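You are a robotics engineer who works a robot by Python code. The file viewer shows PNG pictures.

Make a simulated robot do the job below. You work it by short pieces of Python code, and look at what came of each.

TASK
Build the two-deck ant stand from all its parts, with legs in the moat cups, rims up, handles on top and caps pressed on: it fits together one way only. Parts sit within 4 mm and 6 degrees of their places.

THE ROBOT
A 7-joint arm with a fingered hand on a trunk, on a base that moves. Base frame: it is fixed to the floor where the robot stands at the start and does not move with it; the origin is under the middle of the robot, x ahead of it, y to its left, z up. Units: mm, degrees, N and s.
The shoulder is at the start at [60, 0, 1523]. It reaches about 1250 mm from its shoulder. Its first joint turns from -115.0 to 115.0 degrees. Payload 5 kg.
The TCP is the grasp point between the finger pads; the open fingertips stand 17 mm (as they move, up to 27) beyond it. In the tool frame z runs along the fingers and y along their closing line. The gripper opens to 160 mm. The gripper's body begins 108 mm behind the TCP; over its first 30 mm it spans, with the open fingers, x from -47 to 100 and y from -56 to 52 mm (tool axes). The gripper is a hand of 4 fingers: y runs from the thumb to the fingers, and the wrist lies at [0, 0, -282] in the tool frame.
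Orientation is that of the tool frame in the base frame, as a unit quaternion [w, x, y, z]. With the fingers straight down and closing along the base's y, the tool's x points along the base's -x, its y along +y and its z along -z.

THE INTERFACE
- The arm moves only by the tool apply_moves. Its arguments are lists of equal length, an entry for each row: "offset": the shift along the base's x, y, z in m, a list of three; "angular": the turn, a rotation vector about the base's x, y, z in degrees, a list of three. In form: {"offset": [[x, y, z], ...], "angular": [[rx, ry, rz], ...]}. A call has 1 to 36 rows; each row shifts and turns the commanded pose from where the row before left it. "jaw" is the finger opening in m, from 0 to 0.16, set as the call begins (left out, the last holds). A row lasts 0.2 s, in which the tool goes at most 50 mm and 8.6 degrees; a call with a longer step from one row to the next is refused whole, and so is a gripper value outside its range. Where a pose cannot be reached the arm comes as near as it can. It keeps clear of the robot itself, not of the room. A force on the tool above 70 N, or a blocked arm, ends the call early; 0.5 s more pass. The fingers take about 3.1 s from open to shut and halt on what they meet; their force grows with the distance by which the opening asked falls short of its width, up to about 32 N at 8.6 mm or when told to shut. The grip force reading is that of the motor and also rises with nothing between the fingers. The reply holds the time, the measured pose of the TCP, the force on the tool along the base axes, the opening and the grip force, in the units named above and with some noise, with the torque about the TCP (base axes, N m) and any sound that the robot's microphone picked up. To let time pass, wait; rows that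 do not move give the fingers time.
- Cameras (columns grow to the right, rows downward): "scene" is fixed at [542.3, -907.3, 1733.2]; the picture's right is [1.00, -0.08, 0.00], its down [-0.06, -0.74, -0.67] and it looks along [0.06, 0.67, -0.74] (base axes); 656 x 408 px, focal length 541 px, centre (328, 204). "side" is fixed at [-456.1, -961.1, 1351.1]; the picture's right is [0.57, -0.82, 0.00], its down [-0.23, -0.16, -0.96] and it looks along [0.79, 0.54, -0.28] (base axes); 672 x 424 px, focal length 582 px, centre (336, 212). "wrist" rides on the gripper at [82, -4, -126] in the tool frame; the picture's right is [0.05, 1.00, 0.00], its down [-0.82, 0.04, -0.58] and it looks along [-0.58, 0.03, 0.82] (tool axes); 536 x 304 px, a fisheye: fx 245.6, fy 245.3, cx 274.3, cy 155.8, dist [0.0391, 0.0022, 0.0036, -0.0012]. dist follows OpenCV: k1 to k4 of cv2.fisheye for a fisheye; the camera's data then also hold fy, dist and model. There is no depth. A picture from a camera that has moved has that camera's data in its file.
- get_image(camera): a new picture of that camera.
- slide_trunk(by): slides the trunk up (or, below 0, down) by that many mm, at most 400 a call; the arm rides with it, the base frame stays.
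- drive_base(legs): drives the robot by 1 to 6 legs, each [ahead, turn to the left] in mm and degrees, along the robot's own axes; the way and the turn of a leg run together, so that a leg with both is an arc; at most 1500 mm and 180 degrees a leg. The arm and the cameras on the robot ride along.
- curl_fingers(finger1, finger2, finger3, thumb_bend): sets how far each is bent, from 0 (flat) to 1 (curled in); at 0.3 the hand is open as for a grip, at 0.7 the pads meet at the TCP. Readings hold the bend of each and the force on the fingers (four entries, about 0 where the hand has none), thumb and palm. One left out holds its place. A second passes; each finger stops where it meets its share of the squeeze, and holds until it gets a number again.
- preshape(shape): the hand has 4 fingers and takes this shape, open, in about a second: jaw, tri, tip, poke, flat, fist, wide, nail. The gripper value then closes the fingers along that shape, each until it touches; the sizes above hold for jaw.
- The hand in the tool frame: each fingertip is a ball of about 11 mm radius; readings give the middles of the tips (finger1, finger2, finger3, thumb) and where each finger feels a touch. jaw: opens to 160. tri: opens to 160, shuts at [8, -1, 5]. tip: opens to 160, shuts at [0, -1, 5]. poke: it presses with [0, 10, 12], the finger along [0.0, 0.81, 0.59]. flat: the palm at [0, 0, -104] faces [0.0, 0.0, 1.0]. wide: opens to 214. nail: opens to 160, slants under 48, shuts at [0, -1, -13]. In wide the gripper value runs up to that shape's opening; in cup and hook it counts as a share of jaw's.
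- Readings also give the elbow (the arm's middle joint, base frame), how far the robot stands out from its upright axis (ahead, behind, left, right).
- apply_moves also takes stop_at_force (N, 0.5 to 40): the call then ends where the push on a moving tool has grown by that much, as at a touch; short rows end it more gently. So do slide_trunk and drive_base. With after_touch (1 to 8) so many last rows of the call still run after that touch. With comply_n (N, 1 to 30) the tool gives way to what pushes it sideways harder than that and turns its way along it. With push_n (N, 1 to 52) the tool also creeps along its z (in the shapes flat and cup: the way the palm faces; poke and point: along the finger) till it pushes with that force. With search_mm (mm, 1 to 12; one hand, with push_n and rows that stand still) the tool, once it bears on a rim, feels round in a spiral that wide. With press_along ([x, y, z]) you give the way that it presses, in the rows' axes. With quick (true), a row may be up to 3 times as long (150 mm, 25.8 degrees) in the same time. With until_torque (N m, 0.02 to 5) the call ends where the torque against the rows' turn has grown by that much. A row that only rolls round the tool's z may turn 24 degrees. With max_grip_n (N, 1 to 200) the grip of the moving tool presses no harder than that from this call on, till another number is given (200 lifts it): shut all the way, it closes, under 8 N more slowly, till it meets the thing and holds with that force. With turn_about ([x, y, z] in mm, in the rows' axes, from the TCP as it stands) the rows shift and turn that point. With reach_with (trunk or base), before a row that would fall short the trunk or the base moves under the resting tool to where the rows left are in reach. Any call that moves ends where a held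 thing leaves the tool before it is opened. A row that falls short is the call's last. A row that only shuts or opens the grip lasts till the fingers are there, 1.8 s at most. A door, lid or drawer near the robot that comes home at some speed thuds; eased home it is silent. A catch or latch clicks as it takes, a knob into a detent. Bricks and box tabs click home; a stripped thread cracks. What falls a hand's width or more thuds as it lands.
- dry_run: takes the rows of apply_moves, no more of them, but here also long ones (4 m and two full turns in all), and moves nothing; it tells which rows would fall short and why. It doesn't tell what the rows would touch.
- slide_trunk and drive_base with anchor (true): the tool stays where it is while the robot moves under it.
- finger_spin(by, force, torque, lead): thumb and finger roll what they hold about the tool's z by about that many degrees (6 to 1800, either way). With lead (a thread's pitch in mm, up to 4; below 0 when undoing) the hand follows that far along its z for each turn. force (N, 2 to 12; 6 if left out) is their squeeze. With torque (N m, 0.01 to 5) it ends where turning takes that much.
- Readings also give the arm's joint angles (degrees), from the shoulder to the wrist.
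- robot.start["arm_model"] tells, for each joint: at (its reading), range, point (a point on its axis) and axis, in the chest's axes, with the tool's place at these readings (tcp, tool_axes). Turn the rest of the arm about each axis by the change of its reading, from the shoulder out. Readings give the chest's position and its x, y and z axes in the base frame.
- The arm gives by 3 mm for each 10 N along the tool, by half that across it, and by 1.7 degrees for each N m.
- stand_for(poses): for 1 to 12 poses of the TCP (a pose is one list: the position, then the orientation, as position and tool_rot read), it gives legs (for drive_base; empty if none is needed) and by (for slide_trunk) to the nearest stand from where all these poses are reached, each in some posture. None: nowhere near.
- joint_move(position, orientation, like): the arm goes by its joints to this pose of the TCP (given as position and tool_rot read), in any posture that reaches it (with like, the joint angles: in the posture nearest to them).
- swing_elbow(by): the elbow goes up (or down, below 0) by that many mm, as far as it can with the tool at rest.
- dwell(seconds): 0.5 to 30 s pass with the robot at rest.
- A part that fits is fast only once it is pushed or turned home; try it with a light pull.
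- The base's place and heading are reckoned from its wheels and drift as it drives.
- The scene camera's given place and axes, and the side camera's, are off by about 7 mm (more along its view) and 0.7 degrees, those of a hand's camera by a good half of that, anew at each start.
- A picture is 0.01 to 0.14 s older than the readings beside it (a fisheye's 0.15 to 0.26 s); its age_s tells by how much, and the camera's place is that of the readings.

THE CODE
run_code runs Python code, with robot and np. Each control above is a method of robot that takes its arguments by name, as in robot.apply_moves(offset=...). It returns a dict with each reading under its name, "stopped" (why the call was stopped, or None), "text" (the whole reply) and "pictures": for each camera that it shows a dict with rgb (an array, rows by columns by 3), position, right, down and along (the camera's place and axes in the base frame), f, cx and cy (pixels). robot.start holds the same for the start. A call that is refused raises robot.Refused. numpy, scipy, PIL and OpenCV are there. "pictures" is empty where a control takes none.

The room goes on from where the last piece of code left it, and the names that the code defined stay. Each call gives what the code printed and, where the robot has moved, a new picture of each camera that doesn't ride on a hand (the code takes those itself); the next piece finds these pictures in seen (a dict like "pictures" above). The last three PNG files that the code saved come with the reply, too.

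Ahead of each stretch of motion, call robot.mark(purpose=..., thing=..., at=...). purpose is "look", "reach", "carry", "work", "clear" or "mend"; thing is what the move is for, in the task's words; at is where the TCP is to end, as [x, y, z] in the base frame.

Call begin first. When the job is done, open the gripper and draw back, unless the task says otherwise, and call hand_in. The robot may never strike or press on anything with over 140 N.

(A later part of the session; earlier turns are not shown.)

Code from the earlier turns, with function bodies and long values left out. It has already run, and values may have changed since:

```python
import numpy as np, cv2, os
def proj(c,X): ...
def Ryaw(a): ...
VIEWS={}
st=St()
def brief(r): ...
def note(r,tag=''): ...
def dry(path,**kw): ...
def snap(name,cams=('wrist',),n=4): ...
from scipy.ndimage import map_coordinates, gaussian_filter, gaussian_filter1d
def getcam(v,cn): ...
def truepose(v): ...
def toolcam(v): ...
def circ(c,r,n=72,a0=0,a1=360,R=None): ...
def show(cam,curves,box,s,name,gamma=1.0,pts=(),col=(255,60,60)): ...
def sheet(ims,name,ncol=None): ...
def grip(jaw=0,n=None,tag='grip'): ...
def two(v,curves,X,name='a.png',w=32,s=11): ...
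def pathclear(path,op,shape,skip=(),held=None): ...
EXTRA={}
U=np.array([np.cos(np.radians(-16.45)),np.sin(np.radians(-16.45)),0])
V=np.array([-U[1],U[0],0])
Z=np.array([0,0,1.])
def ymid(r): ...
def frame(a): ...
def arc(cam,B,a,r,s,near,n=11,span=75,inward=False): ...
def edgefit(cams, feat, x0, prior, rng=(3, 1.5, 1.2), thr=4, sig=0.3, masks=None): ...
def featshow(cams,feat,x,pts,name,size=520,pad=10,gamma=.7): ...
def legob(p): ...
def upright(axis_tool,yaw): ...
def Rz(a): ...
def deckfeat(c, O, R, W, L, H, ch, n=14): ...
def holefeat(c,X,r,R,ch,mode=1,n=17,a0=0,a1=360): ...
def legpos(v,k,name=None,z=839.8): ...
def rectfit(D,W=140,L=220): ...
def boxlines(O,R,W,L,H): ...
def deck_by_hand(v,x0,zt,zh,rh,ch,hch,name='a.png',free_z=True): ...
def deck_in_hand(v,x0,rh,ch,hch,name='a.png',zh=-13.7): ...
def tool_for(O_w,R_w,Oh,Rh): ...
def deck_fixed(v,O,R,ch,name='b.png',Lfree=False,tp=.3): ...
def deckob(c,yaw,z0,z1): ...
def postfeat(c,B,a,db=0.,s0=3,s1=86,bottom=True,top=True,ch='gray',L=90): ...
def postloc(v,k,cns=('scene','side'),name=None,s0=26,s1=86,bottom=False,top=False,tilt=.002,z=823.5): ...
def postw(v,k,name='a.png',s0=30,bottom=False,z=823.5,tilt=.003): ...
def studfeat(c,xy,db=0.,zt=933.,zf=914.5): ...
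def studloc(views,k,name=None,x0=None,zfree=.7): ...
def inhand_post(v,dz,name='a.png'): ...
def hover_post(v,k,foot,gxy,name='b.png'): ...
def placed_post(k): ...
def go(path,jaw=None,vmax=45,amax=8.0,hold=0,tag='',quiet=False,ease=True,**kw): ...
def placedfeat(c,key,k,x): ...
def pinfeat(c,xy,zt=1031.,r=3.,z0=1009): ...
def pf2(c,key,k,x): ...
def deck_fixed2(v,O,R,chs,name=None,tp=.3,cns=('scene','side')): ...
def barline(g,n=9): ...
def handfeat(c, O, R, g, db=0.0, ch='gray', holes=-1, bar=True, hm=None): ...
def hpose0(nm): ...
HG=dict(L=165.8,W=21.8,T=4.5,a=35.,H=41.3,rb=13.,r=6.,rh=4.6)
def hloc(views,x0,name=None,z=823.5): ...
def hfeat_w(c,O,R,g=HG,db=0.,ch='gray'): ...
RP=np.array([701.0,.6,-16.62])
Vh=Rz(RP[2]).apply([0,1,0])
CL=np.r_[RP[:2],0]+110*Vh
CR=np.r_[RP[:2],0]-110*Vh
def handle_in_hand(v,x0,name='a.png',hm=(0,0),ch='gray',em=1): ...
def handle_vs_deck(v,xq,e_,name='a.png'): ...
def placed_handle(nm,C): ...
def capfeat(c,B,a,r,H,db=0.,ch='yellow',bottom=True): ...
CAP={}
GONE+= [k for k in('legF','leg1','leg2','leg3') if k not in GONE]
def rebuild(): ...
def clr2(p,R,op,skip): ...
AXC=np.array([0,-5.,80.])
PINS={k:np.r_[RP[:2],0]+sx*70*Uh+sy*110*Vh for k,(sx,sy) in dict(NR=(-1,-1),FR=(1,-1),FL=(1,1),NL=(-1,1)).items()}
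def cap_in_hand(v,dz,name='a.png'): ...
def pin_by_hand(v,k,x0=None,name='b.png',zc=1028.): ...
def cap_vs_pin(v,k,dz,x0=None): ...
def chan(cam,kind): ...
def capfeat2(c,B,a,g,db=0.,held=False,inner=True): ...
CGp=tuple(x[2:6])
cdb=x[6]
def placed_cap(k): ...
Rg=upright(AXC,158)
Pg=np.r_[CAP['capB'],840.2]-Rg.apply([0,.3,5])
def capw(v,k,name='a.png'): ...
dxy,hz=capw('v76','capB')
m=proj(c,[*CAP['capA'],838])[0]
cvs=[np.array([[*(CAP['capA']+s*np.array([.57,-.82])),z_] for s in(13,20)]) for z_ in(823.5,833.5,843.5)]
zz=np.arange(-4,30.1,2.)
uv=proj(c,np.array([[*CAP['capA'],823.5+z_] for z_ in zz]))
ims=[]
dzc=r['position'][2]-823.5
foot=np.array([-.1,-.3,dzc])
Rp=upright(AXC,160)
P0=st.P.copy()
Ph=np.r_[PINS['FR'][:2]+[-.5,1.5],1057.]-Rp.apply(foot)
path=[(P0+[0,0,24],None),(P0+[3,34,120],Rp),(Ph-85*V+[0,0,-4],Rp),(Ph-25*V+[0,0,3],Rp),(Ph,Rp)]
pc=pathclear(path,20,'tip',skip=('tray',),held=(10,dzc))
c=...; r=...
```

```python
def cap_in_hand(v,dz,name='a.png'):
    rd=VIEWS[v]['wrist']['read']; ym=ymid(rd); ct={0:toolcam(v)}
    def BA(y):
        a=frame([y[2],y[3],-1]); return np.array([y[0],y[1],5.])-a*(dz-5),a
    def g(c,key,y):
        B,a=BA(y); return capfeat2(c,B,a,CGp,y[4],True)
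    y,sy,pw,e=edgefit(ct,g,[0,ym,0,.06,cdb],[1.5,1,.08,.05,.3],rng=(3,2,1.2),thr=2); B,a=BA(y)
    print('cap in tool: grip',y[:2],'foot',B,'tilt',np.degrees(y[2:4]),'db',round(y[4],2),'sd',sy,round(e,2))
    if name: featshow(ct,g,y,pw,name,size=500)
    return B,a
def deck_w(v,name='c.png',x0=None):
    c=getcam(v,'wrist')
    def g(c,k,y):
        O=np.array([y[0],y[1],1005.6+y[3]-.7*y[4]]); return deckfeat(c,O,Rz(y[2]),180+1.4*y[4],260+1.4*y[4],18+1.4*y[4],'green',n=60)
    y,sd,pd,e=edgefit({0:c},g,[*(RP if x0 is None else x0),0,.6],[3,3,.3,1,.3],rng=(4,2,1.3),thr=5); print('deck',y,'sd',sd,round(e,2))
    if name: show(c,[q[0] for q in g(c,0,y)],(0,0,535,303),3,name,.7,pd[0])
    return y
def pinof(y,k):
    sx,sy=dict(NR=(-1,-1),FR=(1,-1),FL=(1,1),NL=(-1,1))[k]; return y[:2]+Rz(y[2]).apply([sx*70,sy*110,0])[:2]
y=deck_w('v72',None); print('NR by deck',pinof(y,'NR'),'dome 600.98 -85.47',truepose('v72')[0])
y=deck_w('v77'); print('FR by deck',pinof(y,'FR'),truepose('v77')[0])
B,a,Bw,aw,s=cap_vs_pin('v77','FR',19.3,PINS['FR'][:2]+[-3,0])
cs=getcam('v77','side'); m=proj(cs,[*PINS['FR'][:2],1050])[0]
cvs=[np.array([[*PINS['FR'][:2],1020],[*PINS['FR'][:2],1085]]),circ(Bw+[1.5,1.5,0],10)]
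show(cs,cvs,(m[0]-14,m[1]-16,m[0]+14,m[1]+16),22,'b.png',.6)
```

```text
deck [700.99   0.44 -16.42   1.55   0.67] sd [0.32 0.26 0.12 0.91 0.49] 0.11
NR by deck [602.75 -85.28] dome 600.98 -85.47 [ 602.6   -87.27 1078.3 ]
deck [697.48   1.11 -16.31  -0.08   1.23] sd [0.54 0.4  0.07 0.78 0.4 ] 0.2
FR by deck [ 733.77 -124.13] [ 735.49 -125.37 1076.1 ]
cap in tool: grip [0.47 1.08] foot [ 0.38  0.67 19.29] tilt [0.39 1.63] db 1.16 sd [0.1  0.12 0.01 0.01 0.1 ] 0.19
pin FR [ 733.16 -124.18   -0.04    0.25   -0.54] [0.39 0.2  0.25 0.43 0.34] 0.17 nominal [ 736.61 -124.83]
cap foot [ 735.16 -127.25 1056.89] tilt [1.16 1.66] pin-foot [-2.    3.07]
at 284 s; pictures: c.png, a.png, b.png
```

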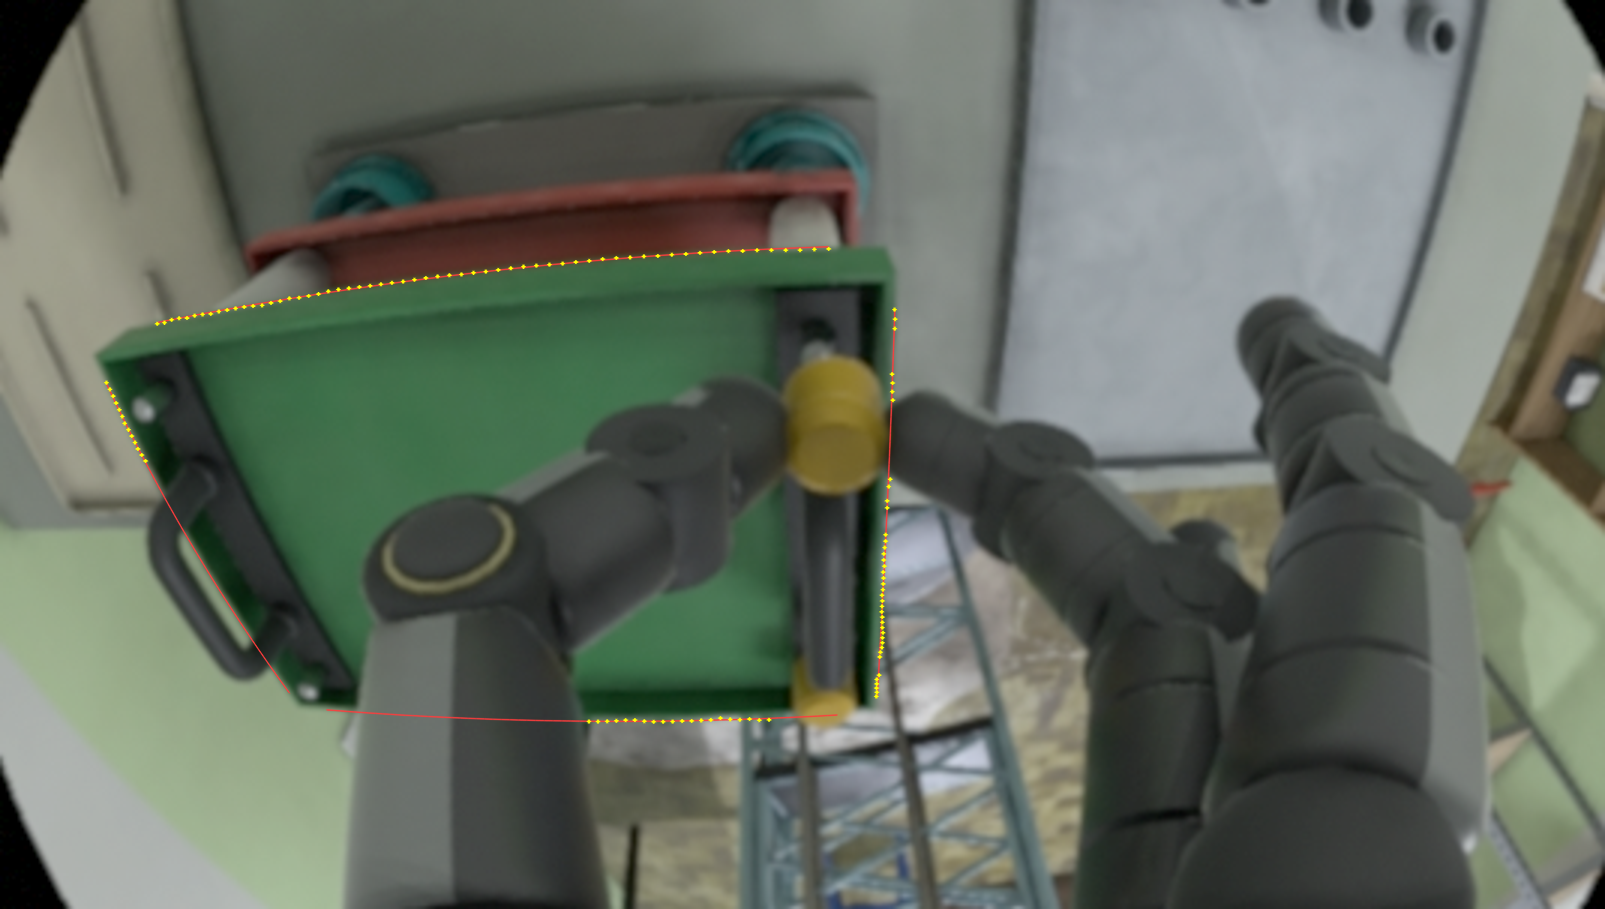

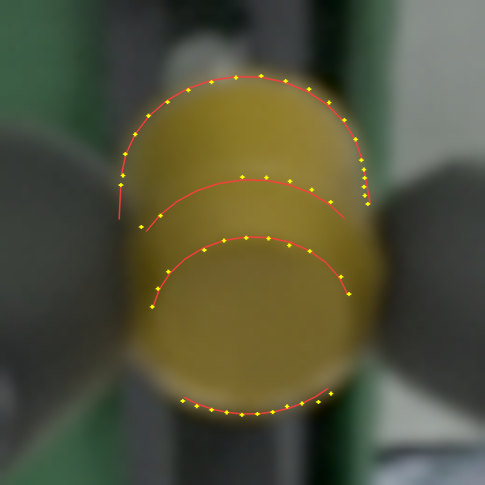

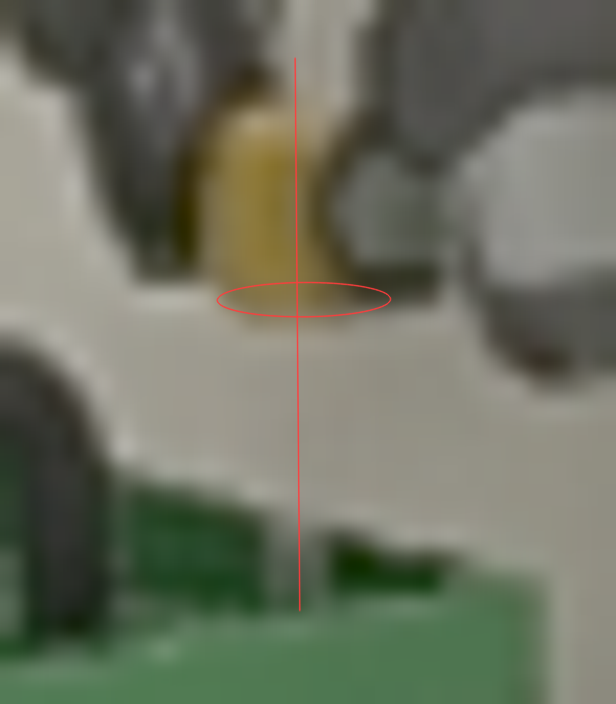

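```python
np.set_printoptions(linewidth=200)
ss=np.arange(-18,18.1,2.); print(ss); rs=np.array([.57,-.82,0])
for v,k,zs in(('v72','NR',(1027,1058,1062,1072)),('v73','NR',(1026,1035)),('v76','NR',(1026,1033)),('v77','FR',(1029,1056,1061,1072))):
    c=getcam(v,'side')
    for z_ in zs:
        uv=proj(c,np.r_[PINS[k][:2],z_]+np.outer(ss,rs)); g=lambda ch:np.round(map_coordinates(chan(c,ch),[uv[:,1]-.5,uv[:,0]-.5],order=3)).astype(int)
        print(v,z_,'R',g('R'),'rb',g('rb'))
ims=[]
for v in('v72','v73','v77'):
    rd=VIEWS[v]['wrist']['read']; P,Rt=truepose(v); T=P+Rt.apply(np.array(rd['fingertips']))
    for cn in('scene','side'):
        c=getcam(v,cn); cvs=[]
        for t,r_ in zip(T,(10,10,10,12.4)):
            d=frame(t-c['position']); u=frame(np.cross(d,Z)); w=np.cross(u,d); a_=np.linspace(0,2*np.pi,40); cvs.append(t+r_*(np.outer(np.cos(a_),u)+np.outer(np.sin(a_),w)))
        m=proj(c,T.mean(0))[0]; ims.append(show(c,cvs,(m[0]-34,m[1]-34,m[0]+34,m[1]+30),9,None,.6))
sheet([ims[i] for i in(0,2,4,1,3,5)],'a.png',3)
```

```text
[-18. -16. -14. -12. -10.  -8.  -6.  -4.  -2.   0.   2.   4.   6.   8.  10.  12.  14.  16.  18.]
v72 1027 R [54 55 55 55 55 55 55 50 47 44 32 29 59 61 57 57 57 57 60] rb [5 5 5 4 4 5 5 5 6 6 6 6 6 6 6 6 5 6 5]
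v72 1058 R [51 51 51 53 59 81 88 86 89 87 81 70 71 52 25 36 48 52 70] rb [ 3  3  4  8 18 33 47 56 60 60 56 49 39 27 16 10  7  6  6]
v72 1062 R [11 22 32 24 40 83 97 89 90 83 76 71 54 30 20 26 25 21 32] rb [ 3  4  6 11 25 46 64 73 75 72 63 51 36 22 13  9  7  6  6]
v72 1072 R [26 27 28 21 35 73 94 85 74 63 68 46 31 52 60 55 52 61 50] rb [ 4  4  6 11 25 44 62 70 68 57 40 23 12  7  6  6  6  7  6]
v73 1026 R [ 8  6 15 49 73 62 54 53 45 33 23 19 25 34 37 33 34 48 66] rb [ 3  2 13 29 42 51 50 45 36 26 16  9  6  5  4  5  5  5  5]
v73 1035 R [24 20 16 45 82 75 66 53 46 38 27 33 54 55 47 46 42 41 82] rb [ 4  7 17 36 56 66 65 54 42 29 15  9  7  6  5  5  5  4  4]
v76 1026 R [61 61 64 66 65 68 81 90 95 95 91 86 81 77 74 74 70 66 68] rb [ 2  3  7 16 33 53 66 74 76 77 76 73 70 62 48 29 13  4  2]
v76 1033 R [ 61  63  68  73  71  74  92 101 105 107 104  99  96  86  85  84  72  64  63] rb [ 3  3  8 19 39 61 78 85 88 89 90 89 86 76 56 33 14  5  2]
v77 1029 R [ 12  13  12  10  11   9   9  32  59  66  56  43  46  67  94 113 114 115 118] rb [-1 -1 -1 -1  0  1  2  5  7  7  8  8  9 10 11 13 13 14 14]
v77 1056 R [135 141 140 138 128 102  86  85  88  87  74  65  59  52  51  58  61  77  95] rb [16 16 16 18 24 33 41 47 49 47 40 32 22 15 12 11 12 12 11]
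v77 1061 R [36 24 21 32 69 83 91 94 90 85 69 41 31 39 36 33 28 41 58] rb [10 10 12 20 34 50 64 70 69 61 46 29 16  9  7  6  6  7  7]
v77 1072 R [22 25 19 22 52 82 97 94 85 78 60 34 31 49 54 40 27 27 48] rb [ 3  4  9 20 38 57 71 76 70 56 37 21 11  7  5  5  4  4  4]
at 284 s; pictures: a.png
```

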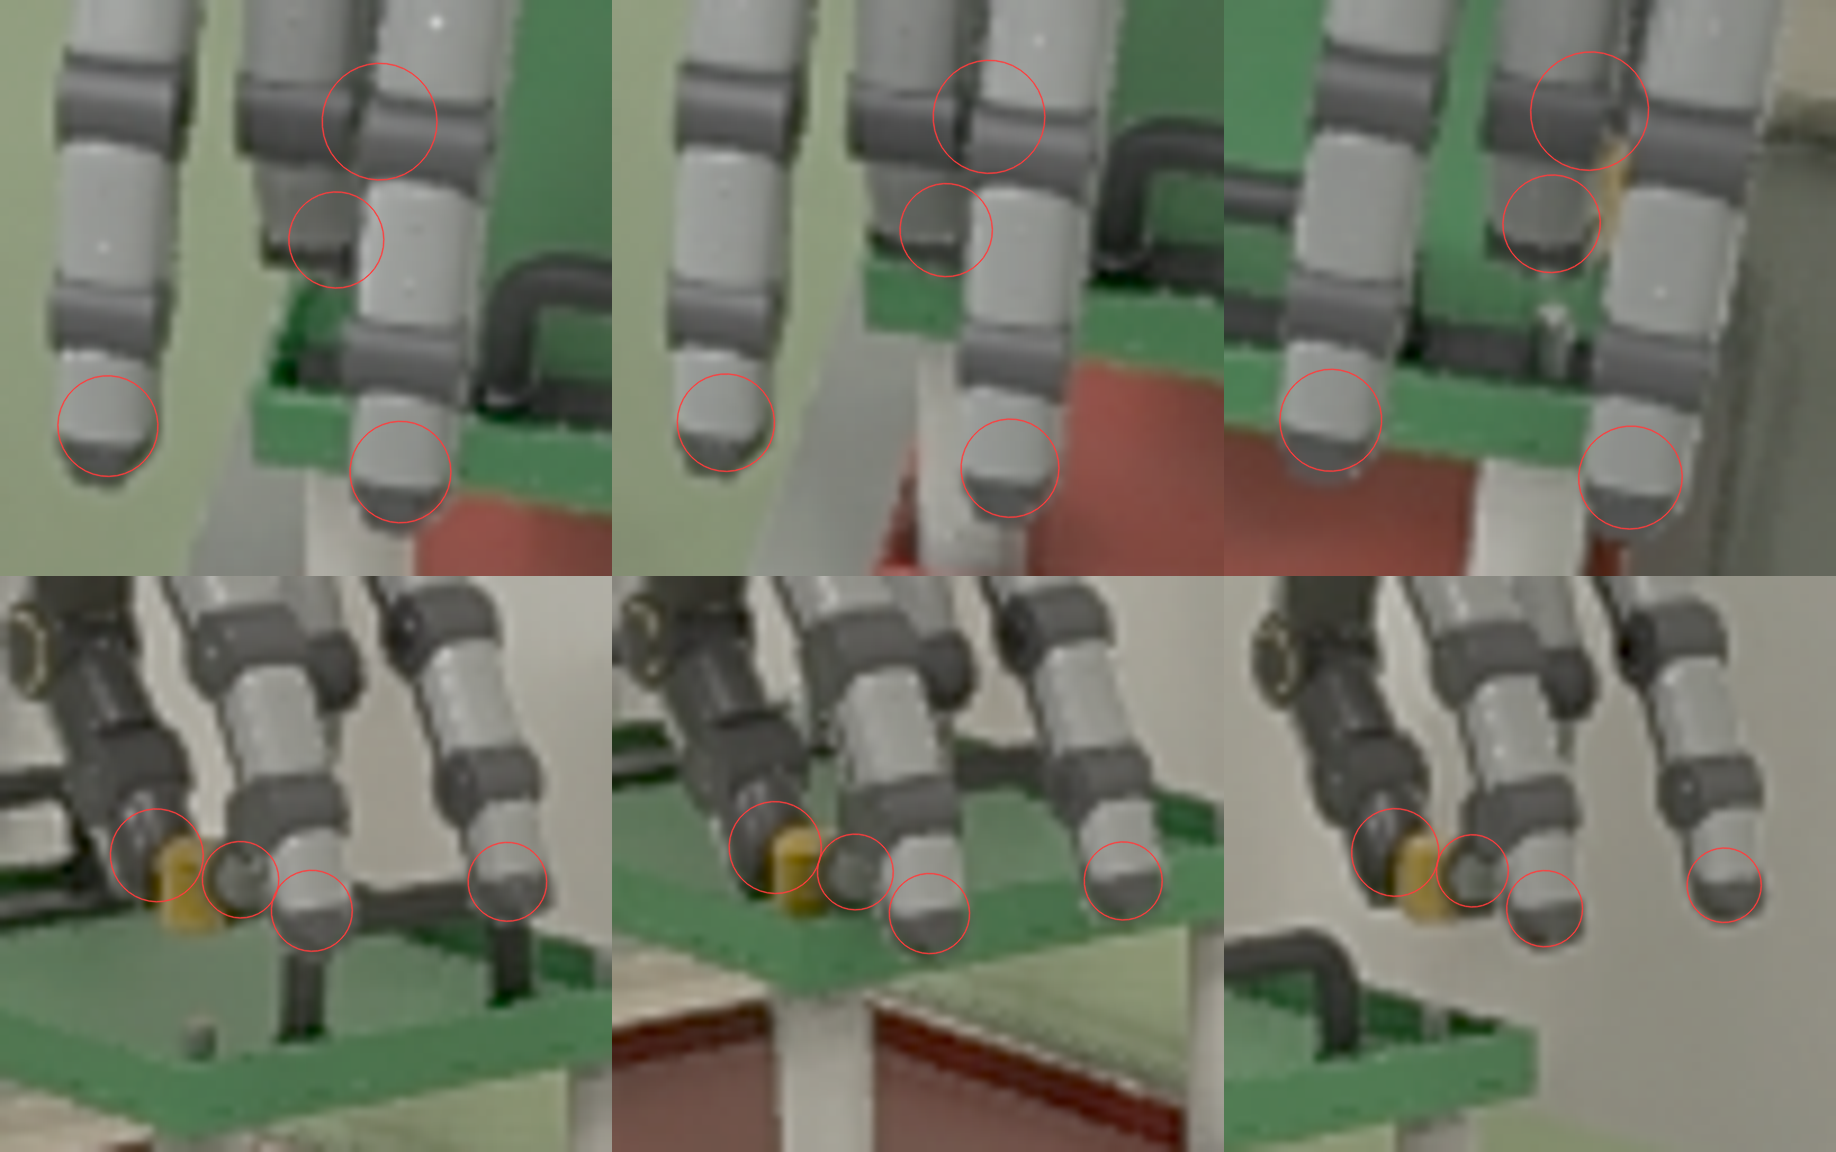

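```python
P0=st.P.copy(); d=np.array([0.,1.8,0]); dzc=19.3
r=go([(P0+d+[0,0,-12],None),(P0+d+[0,0,-33.5],None)],vmax=3.4,ease=False,stop_at_force=4)
print('foot z',r['position'][2]-dzc)
snap('v78',cams=('wrist','scene','side'))
c=getcam('v78','wrist'); show(c,[],(190,60,360,200),6,'a.png',.7)
two('v78',[],[*PINS['FR'][:2],1035],'b.png',w=25,s=14)
B,a=cap_in_hand('v78',dzc,None)
```

```text
cmd [ 736.53 -120.67 1043.48] stopped: None | time_s: 286.6 | position: [736.8, -123.2, 1042.3] | tool_rot: [0.029, 0.984, -0.176, -0.007] | contact_force: [-0.1, -0.9, 0.3] | moment: [-0.01, -0.02, -0.02] | width: 19.5 | grasp_force: 14.1 | finger forces: [0.1, 12.2, 0.0, 0.1, 11.9, 0.0] | fingertips: [[29.6, 94.9, 5.1], [-0.2, 18.7, 4.8], [-30.2, 95.1, 4.5], [0.5, -20.6, 3.2]] | joint angles: [54.7, 63.1, 56.9, 116.7, 102.6, -53.7, -20.2]
  >> touch: [-, [0.9, 10.4, 4.0], -, [-0.6, -9.8, 3.6]]
  >> joints allow a turn about the tool's z of: [230.0, -150.0]
foot z 1023.0
cap in tool: grip [0.29 1.35] foot [ 0.29  1.33 19.3 ] tilt [0.01 0.07] db 1.5 sd [0.1  0.11 0.01 0.01 0.12] 0.2
at 287 s; pictures: scene, side, a.png, b.png
```

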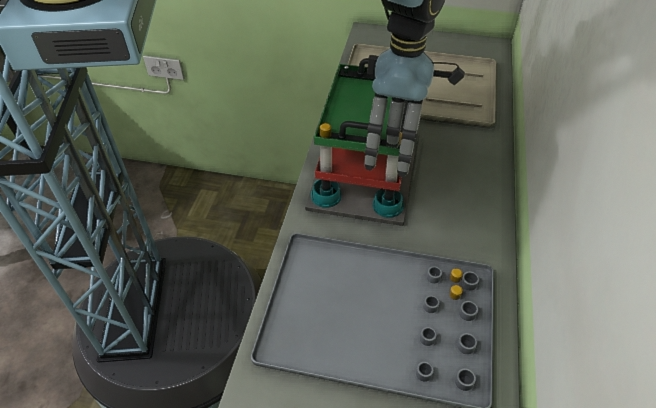

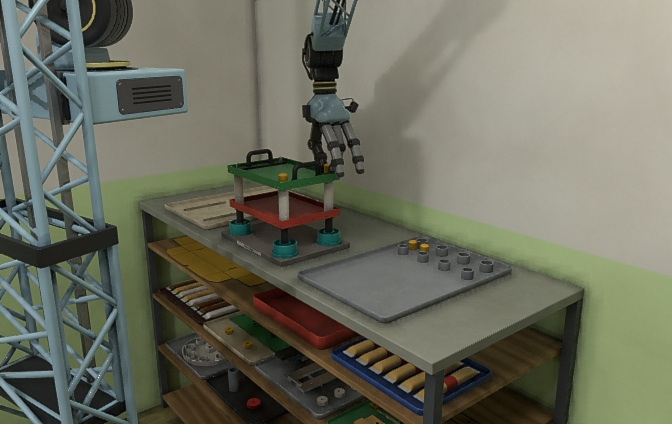

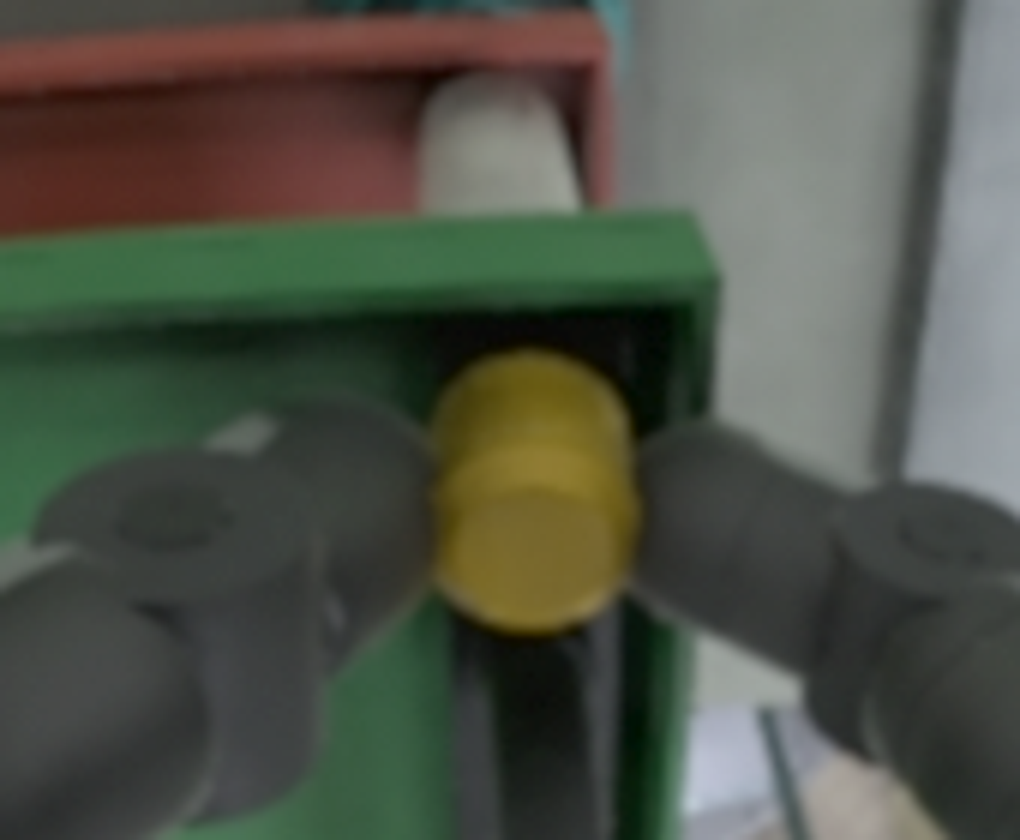

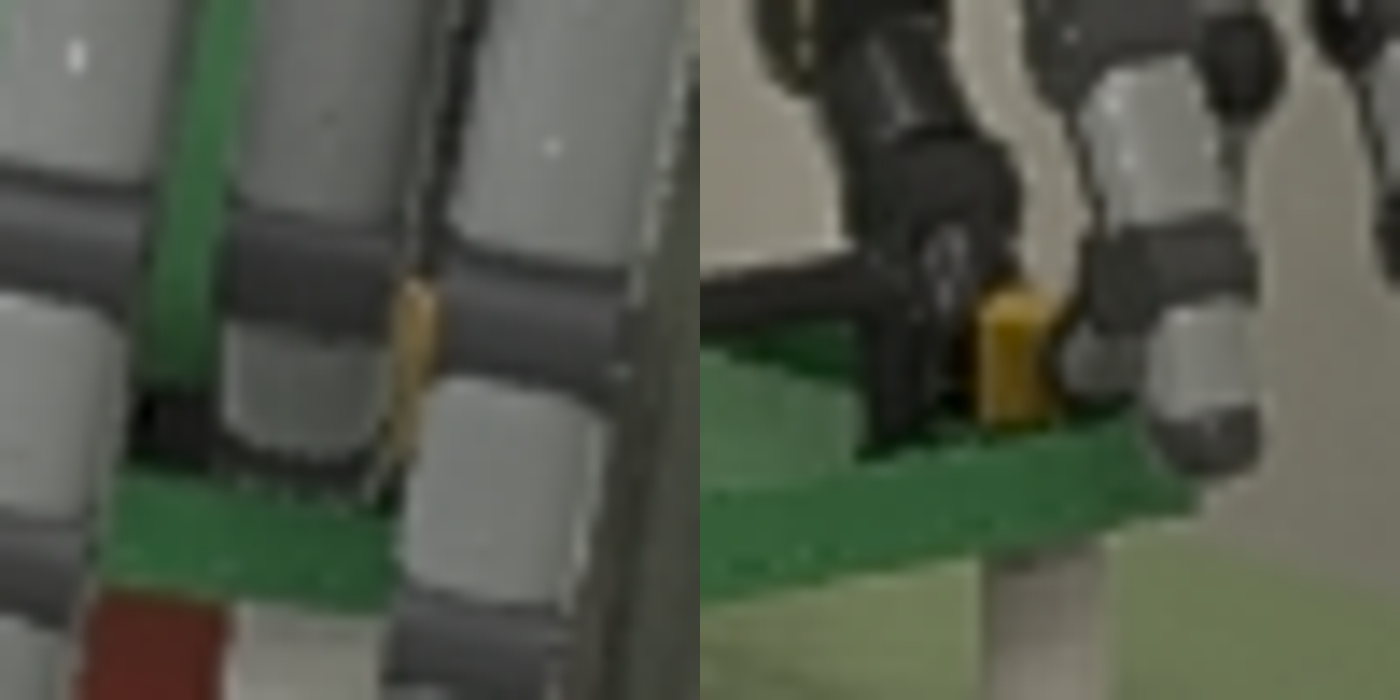

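```python
def cap_top(v,k):
    c=getcam(v,'side'); zz=np.arange(1028,1050.1,.25); out=[]
    for s_ in(-3,0,3):
        uv=proj(c,np.array([[*(PINS[k][:2]+(s_+.5)*rs[:2]),z_] for z_ in zz])); p=map_coordinates(chan(c,'rb'),[uv[:,1]-.5,uv[:,0]-.5],order=3); h=(p[:24].mean()+p[-6:].mean())/2; out.append(zz[np.where(p>h)[0].max()])
    return np.round(out,1)
def release_over(yaw,rise=21):
    P0=st.P.copy(); Rq=Ryaw(yaw); Pq=P0+st.R.apply([0,.6,5])*[1,1,0]-Rq.apply([0,-.3,0])+[0,0,rise]
    robot.mark(purpose='work',thing='cap',at=[round(Pq[0],1),round(Pq[1],1),1053.])
    grip(27); go([(P0+[0,0,9],None),(Pq,Rq)],vmax=12,ease=False,quiet=True); return grip(0,20)
def press():
    P0=st.P.copy(); gap=max(st.r['position'][2]-1058.5,1); off=[[0,0,-gap/2000]]*2+[[0,0,-.0016]]*12
    r=robot.apply_moves(offset=off,angular=[[0,0,0]]*len(off),stop_at_force=28); note(r,'press'); brief(r)
    st.P=np.r_[P0[:2],r['position'][2]] if r['stopped'] else P0+np.sum(off,0)*1000
    return r
r=release_over(160)
snap('v79',cams=('wrist','scene','side'))
print('NR before press',cap_top('v74','NR'),'after',cap_top('v76','NR'),cap_top('v79','NR'),'FR now',cap_top('v79','FR'))
c=getcam('v79','wrist'); show(c,[],(190,60,360,200),6,'a.png',.7)
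two('v79',[circ([*PINS['FR'][:2],1040.5],8)],[*PINS['FR'][:2],1035],'b.png',w=25,s=14)
```

```text
stopped: None | time_s: 287.8 | position: [737.0, -123.1, 1042.6] | tool_rot: [0.031, 0.984, -0.175, -0.006] | contact_force: [-0.4, 0.8, -0.7] | moment: [0.01, 0.0, -0.02] | width: 27.4 | grasp_force: 0.0 | finger forces: [0.0, 0.3, 0.0, 0.0, 0.0, 0.1] | fingertips: [[29.6, 94.9, 5.1], [0.3, 22.3, 5.8], [-30.2, 95.1, 4.5], [-0.7, -23.3, 3.6]] | joint angles: [54.7, 63.1, 56.9, 116.7, 102.6, -53.7, -20.2]
  >> mean force: [0.11, 0.1, 0.62]
  >> touch: [-, [3.0, 18.4, 17.4], -, -]
  >> joints allow a turn about the tool's z of: [230.0, -150.0]
stopped: None | time_s: 290.3 | position: [735.5, -123.2, 1062.2] | tool_rot: [0.001, 0.985, -0.175, -0.002] | contact_force: [0.7, -0.6, -0.2] | moment: [0.01, 0.0, 0.01] | width: 0.0 | grasp_force: 14.6 | finger forces: [0.0, 0.1, 0.0, 0.1, 0.0, 0.0] | fingertips: [[29.7, 123.8, -15.0], [-0.5, 8.5, 7.3], [-29.8, 121.8, -12.2], [-0.2, -13.4, 5.2]] | joint angles: [58.0, 62.2, 59.6, 117.4, 105.4, -52.6, -23.4]
  >> mean force: [-0.02, -0.03, -0.03]
  >> joints allow a turn about the tool's z of: [240.0, -150.0]
NR before press [1039.8 1039.8 1040. ] after [1042.5 1042.8 1042.8] [1042.  1042.2 1042.2] FR now [1039.8 1039.5 1039.2]
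at 290 s; pictures: scene, side, a.png, b.png
```

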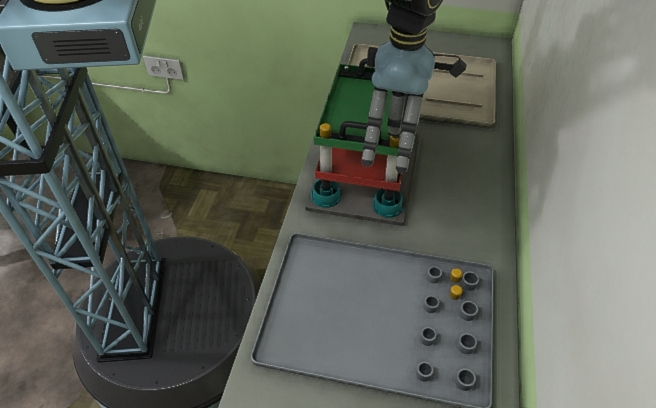

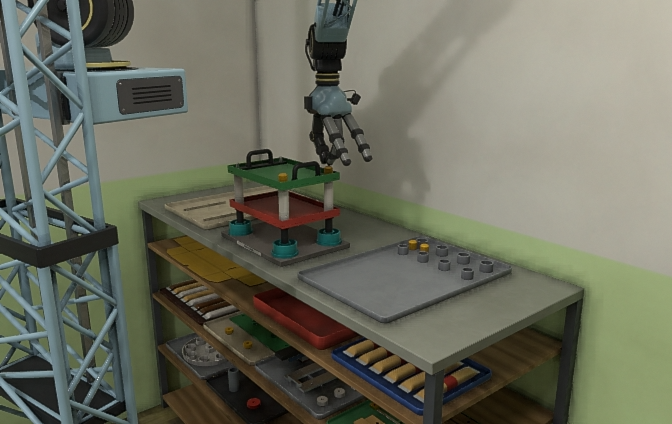

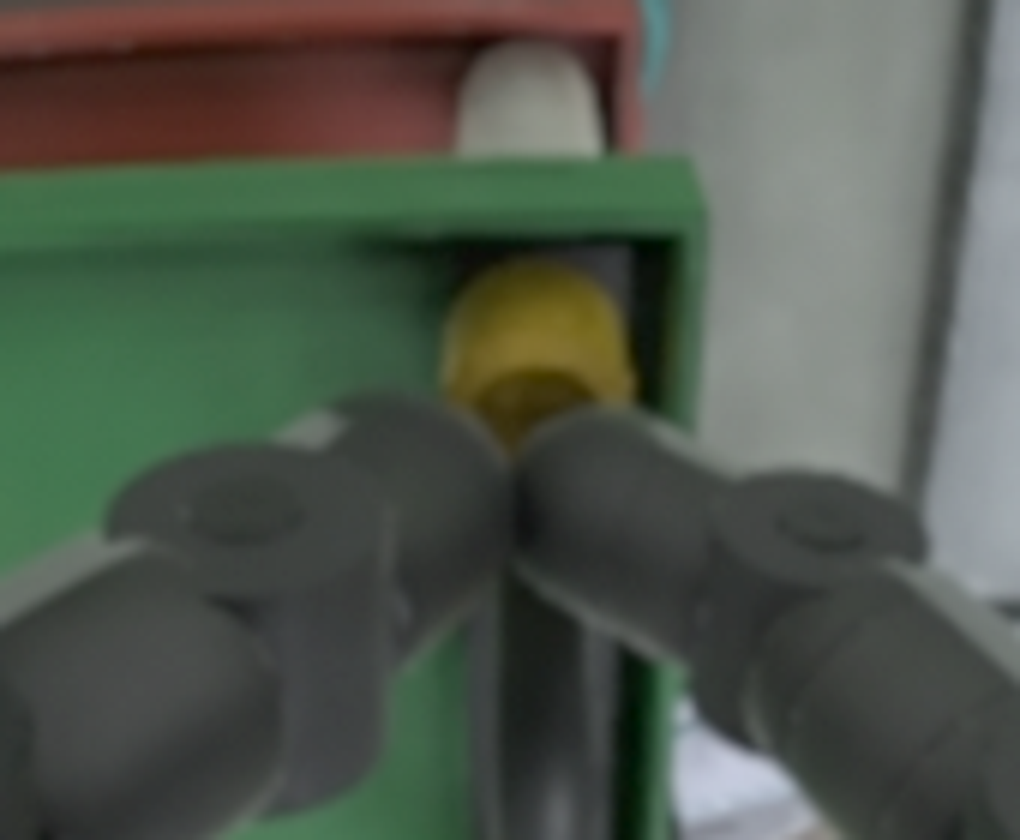

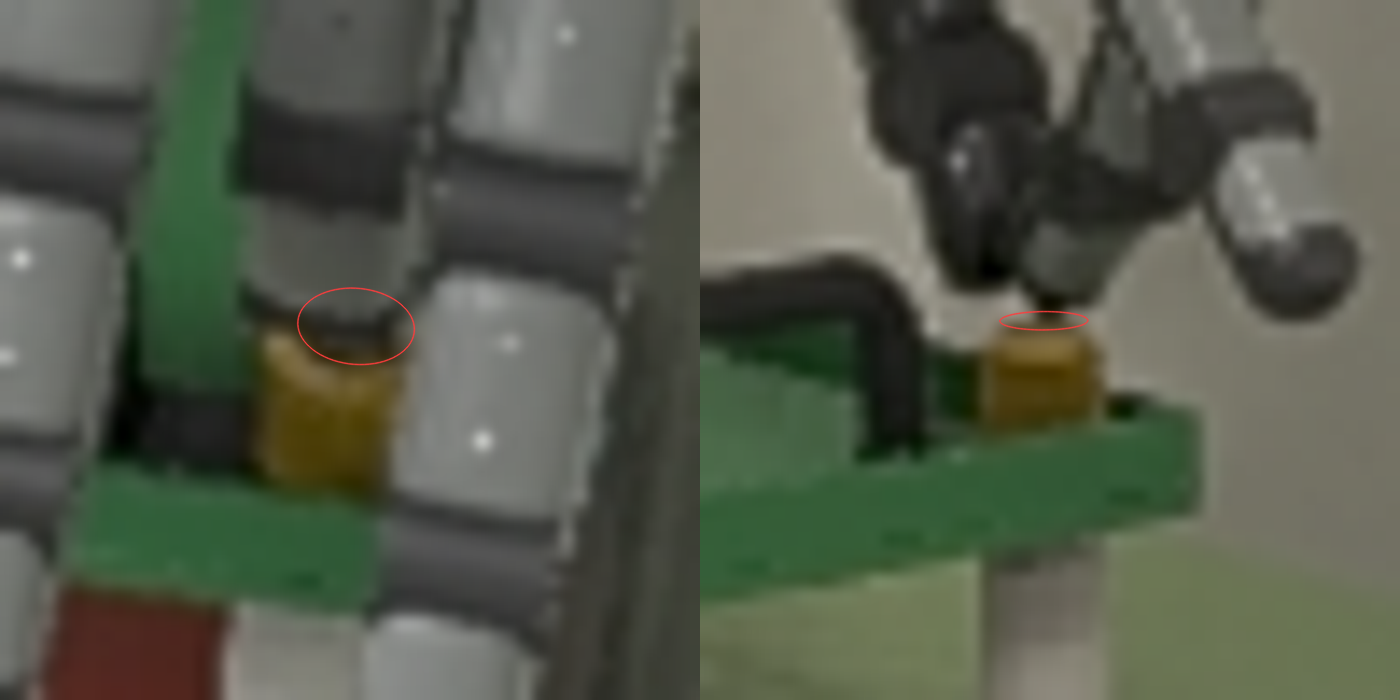

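```python
def press(d=(0,0,0)):
    P0=st.P.copy(); d=np.array(d,float); gap=max(st.r['position'][2]-1059,1); off=[[d[0]/2000,d[1]/2000,-gap/2000]]*2+[[0,0,-.0016]]*13
    r=robot.apply_moves(offset=off,angular=[[0,0,0]]*len(off),stop_at_force=28); note(r,'press'); brief(r)
    st.P=np.r_[P0[:2]+d[:2],r['position'][2]] if r['stopped'] else P0+np.sum(off,0)*1000
    return r
r=press(-2.*V)
snap('v80',cams=('wrist','scene','side'))
c=getcam('v80','wrist'); show(c,[],(190,60,360,200),6,'a.png',.7)
two('v80',[circ([*PINS['FR'][:2],1040.5],8)],[*PINS['FR'][:2],1035],'b.png',w=25,s=14)
```

```text
stopped: stopped in row 12: the force on the tool changed by as much as was asked; the commanded pose now lies on the row's line, as far along as the tool got | time_s: 293.2 | position: [735.7, -126.4, 1057.5] | tool_rot: [0.004, 0.984, -0.176, -0.001] | contact_force: [-0.5, -0.8, 5.9] | moment: [-0.01, 0.03, -0.03] | width: 0.0 | grasp_force: 13.1 | finger forces: [0.0, 0.0, 0.1, 0.1, 0.0, 0.0] | fingertips: [[30.3, 102.2, 1.4], [-0.7, 5.4, 5.9], [-29.7, 103.5, 1.0], [-0.7, -11.7, 4.6]] | joint angles: [57.8, 62.3, 58.9, 117.4, 104.6, -52.1, -23.1]
  >> joints allow a turn about the tool's z of: [240.0, -150.0]
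  >> heard: snap
  >> stopped in row 12: the force on the tool changed by as much as was asked; the commanded pose now lies on the row's line, as far along as the tool got
at 293 s; pictures: scene, side, a.png, b.png
```

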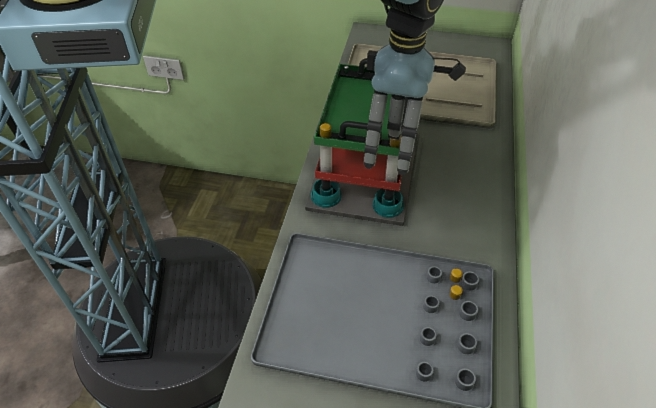

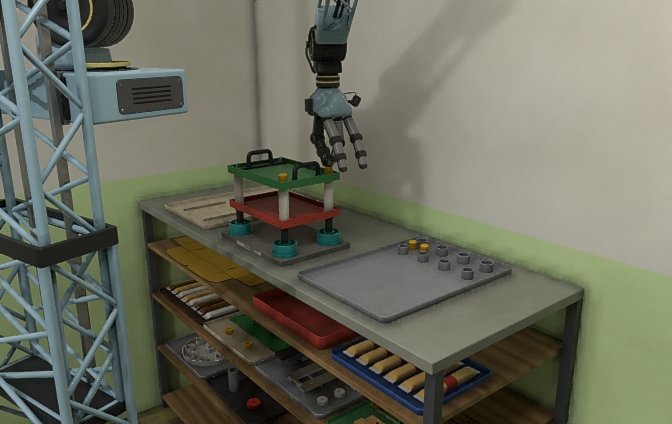

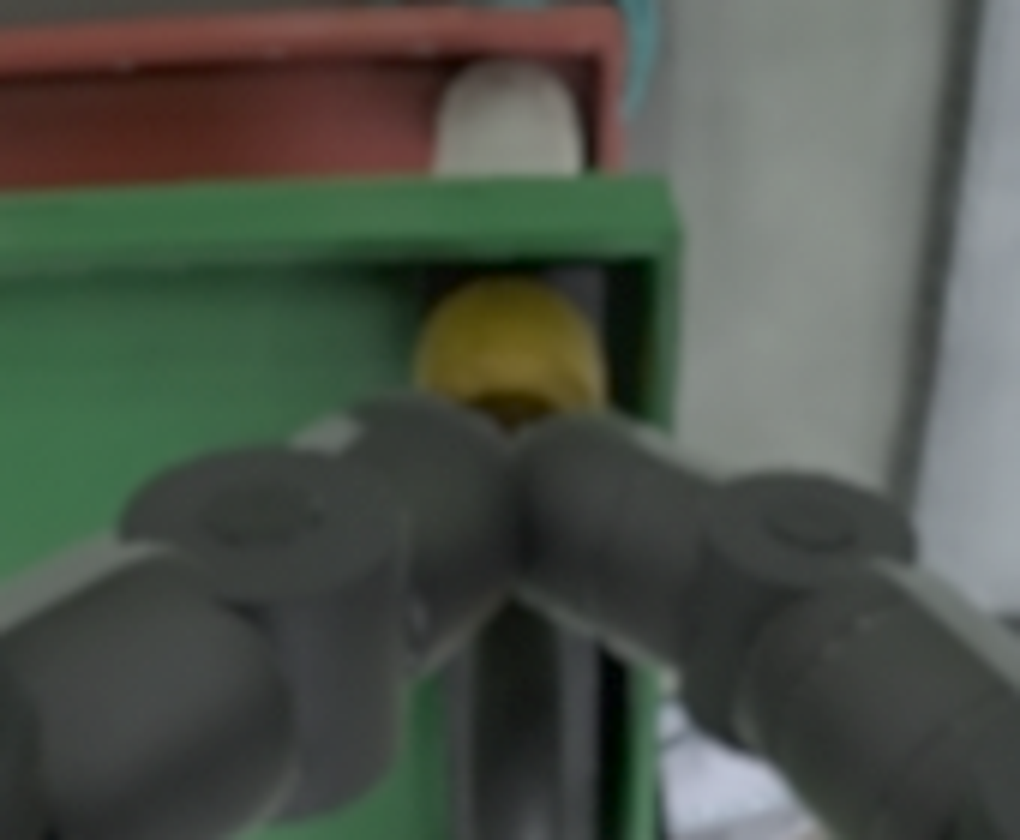

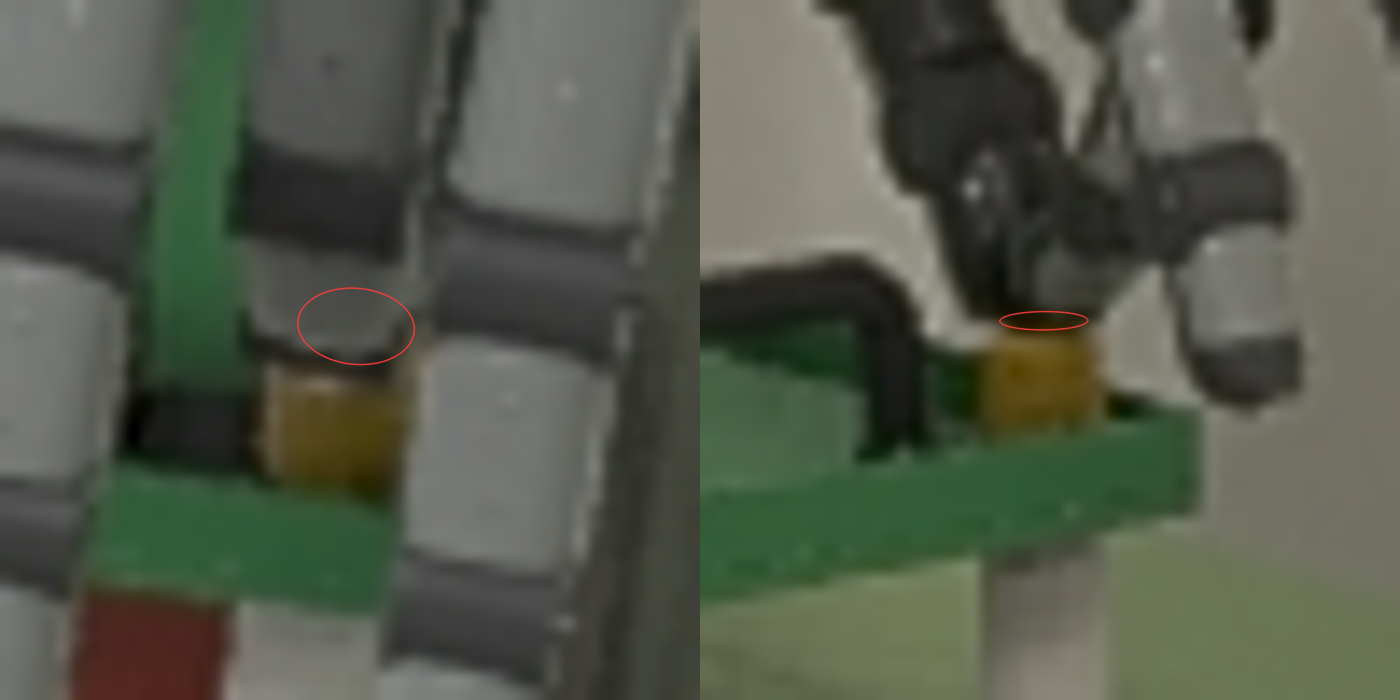

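```python
def placed_cap(k): EXTRA['CAP'+k]=[(PINS[k][:2],10.5,1015,1041)]; rebuild()
placed_cap('NR'); placed_cap('FR')
P0=st.P.copy(); Rg=upright(AXC,70); Pg=np.r_[CAP['capD'],841.2]-Rg.apply([0,.5,5])
print(clr2(Pg,Rg,30,('capD',)))
path=[(P0+[0,0,18],None),(P0-75*V+25*U+[0,0,20],upright(AXC,140)),(Pg+[-14,36,140],upright(AXC,84)),(Pg+[0,0,62],Rg),(Pg+[0,0,30],Rg)]
pc=pathclear(path,32,'tip',skip=('CAPFR','POSTFR')); print(pc); assert pc[0]>8; dry(path+[(Pg,Rg)])
robot.mark(purpose='reach',thing='cap',at=Pg.round(1).tolist())
r=go(path,jaw=30,vmax=42,hold=2,max_grip_n=14)
snap('v81',cams=('wrist','scene','side'))
dxy,hz=capw('v81','capD')
c=getcam('v81','wrist'); show(c,[],(170,20,380,200),5,'b.png',.7)
print('tops',cap_top('v81','NR'),cap_top('v81','FR'))
```

```text
[(4.0, 'tray'), (6.1, 'holdP'), (36.1, 'tray')]
(21.2, 'capD', array([ 835., -356.,  876.]))
15 rows: every row is in reach
fingertips at the last pose, as now bent (base frame): [[728.0, -351.0, 850.0], [828.0, -356.0, 839.0], [747.0, -294.0, 850.0], [845.0, -362.0, 840.0]]
cmd [ 834.59 -355.75  876.16] stopped: None | time_s: 296.9 | position: [834.5, -358.1, 874.1] | tool_rot: [-0.018, -0.572, 0.82, 0.026] | contact_force: [0.6, -0.2, -0.6] | moment: [-0.05, 0.01, 0.03] | width: 29.3 | grasp_force: 0.2 | finger forces: [0.0, 0.0, 0.0, 0.0, 0.0, 0.0] | fingertips: [[29.9, 122.6, -13.6], [0.2, 25.0, 7.0], [-30.0, 125.7, -15.4], [0.3, -27.8, 4.0]] | joint angles: [53.3, 80.3, 41.5, 77.6, 118.6, -49.9, 28.0]
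  >> mean force: [-0.17, -0.19, 0.09]
  >> joints allow a turn about the tool's z of: [170.0, -200.0]
capD by hand [ 833.08 -355.37    0.78] [0.11 0.09 0.08] 0.12 fixed [ 833.83 -355.47]  cap - hand(xy) [-0.27  2.  ] hand z 874.0531247999571
tops [1042.  1042.5 1042.5] [1041.  1041.2 1041.5]
at 297 s; pictures: scene, side, a.png, b.png
```

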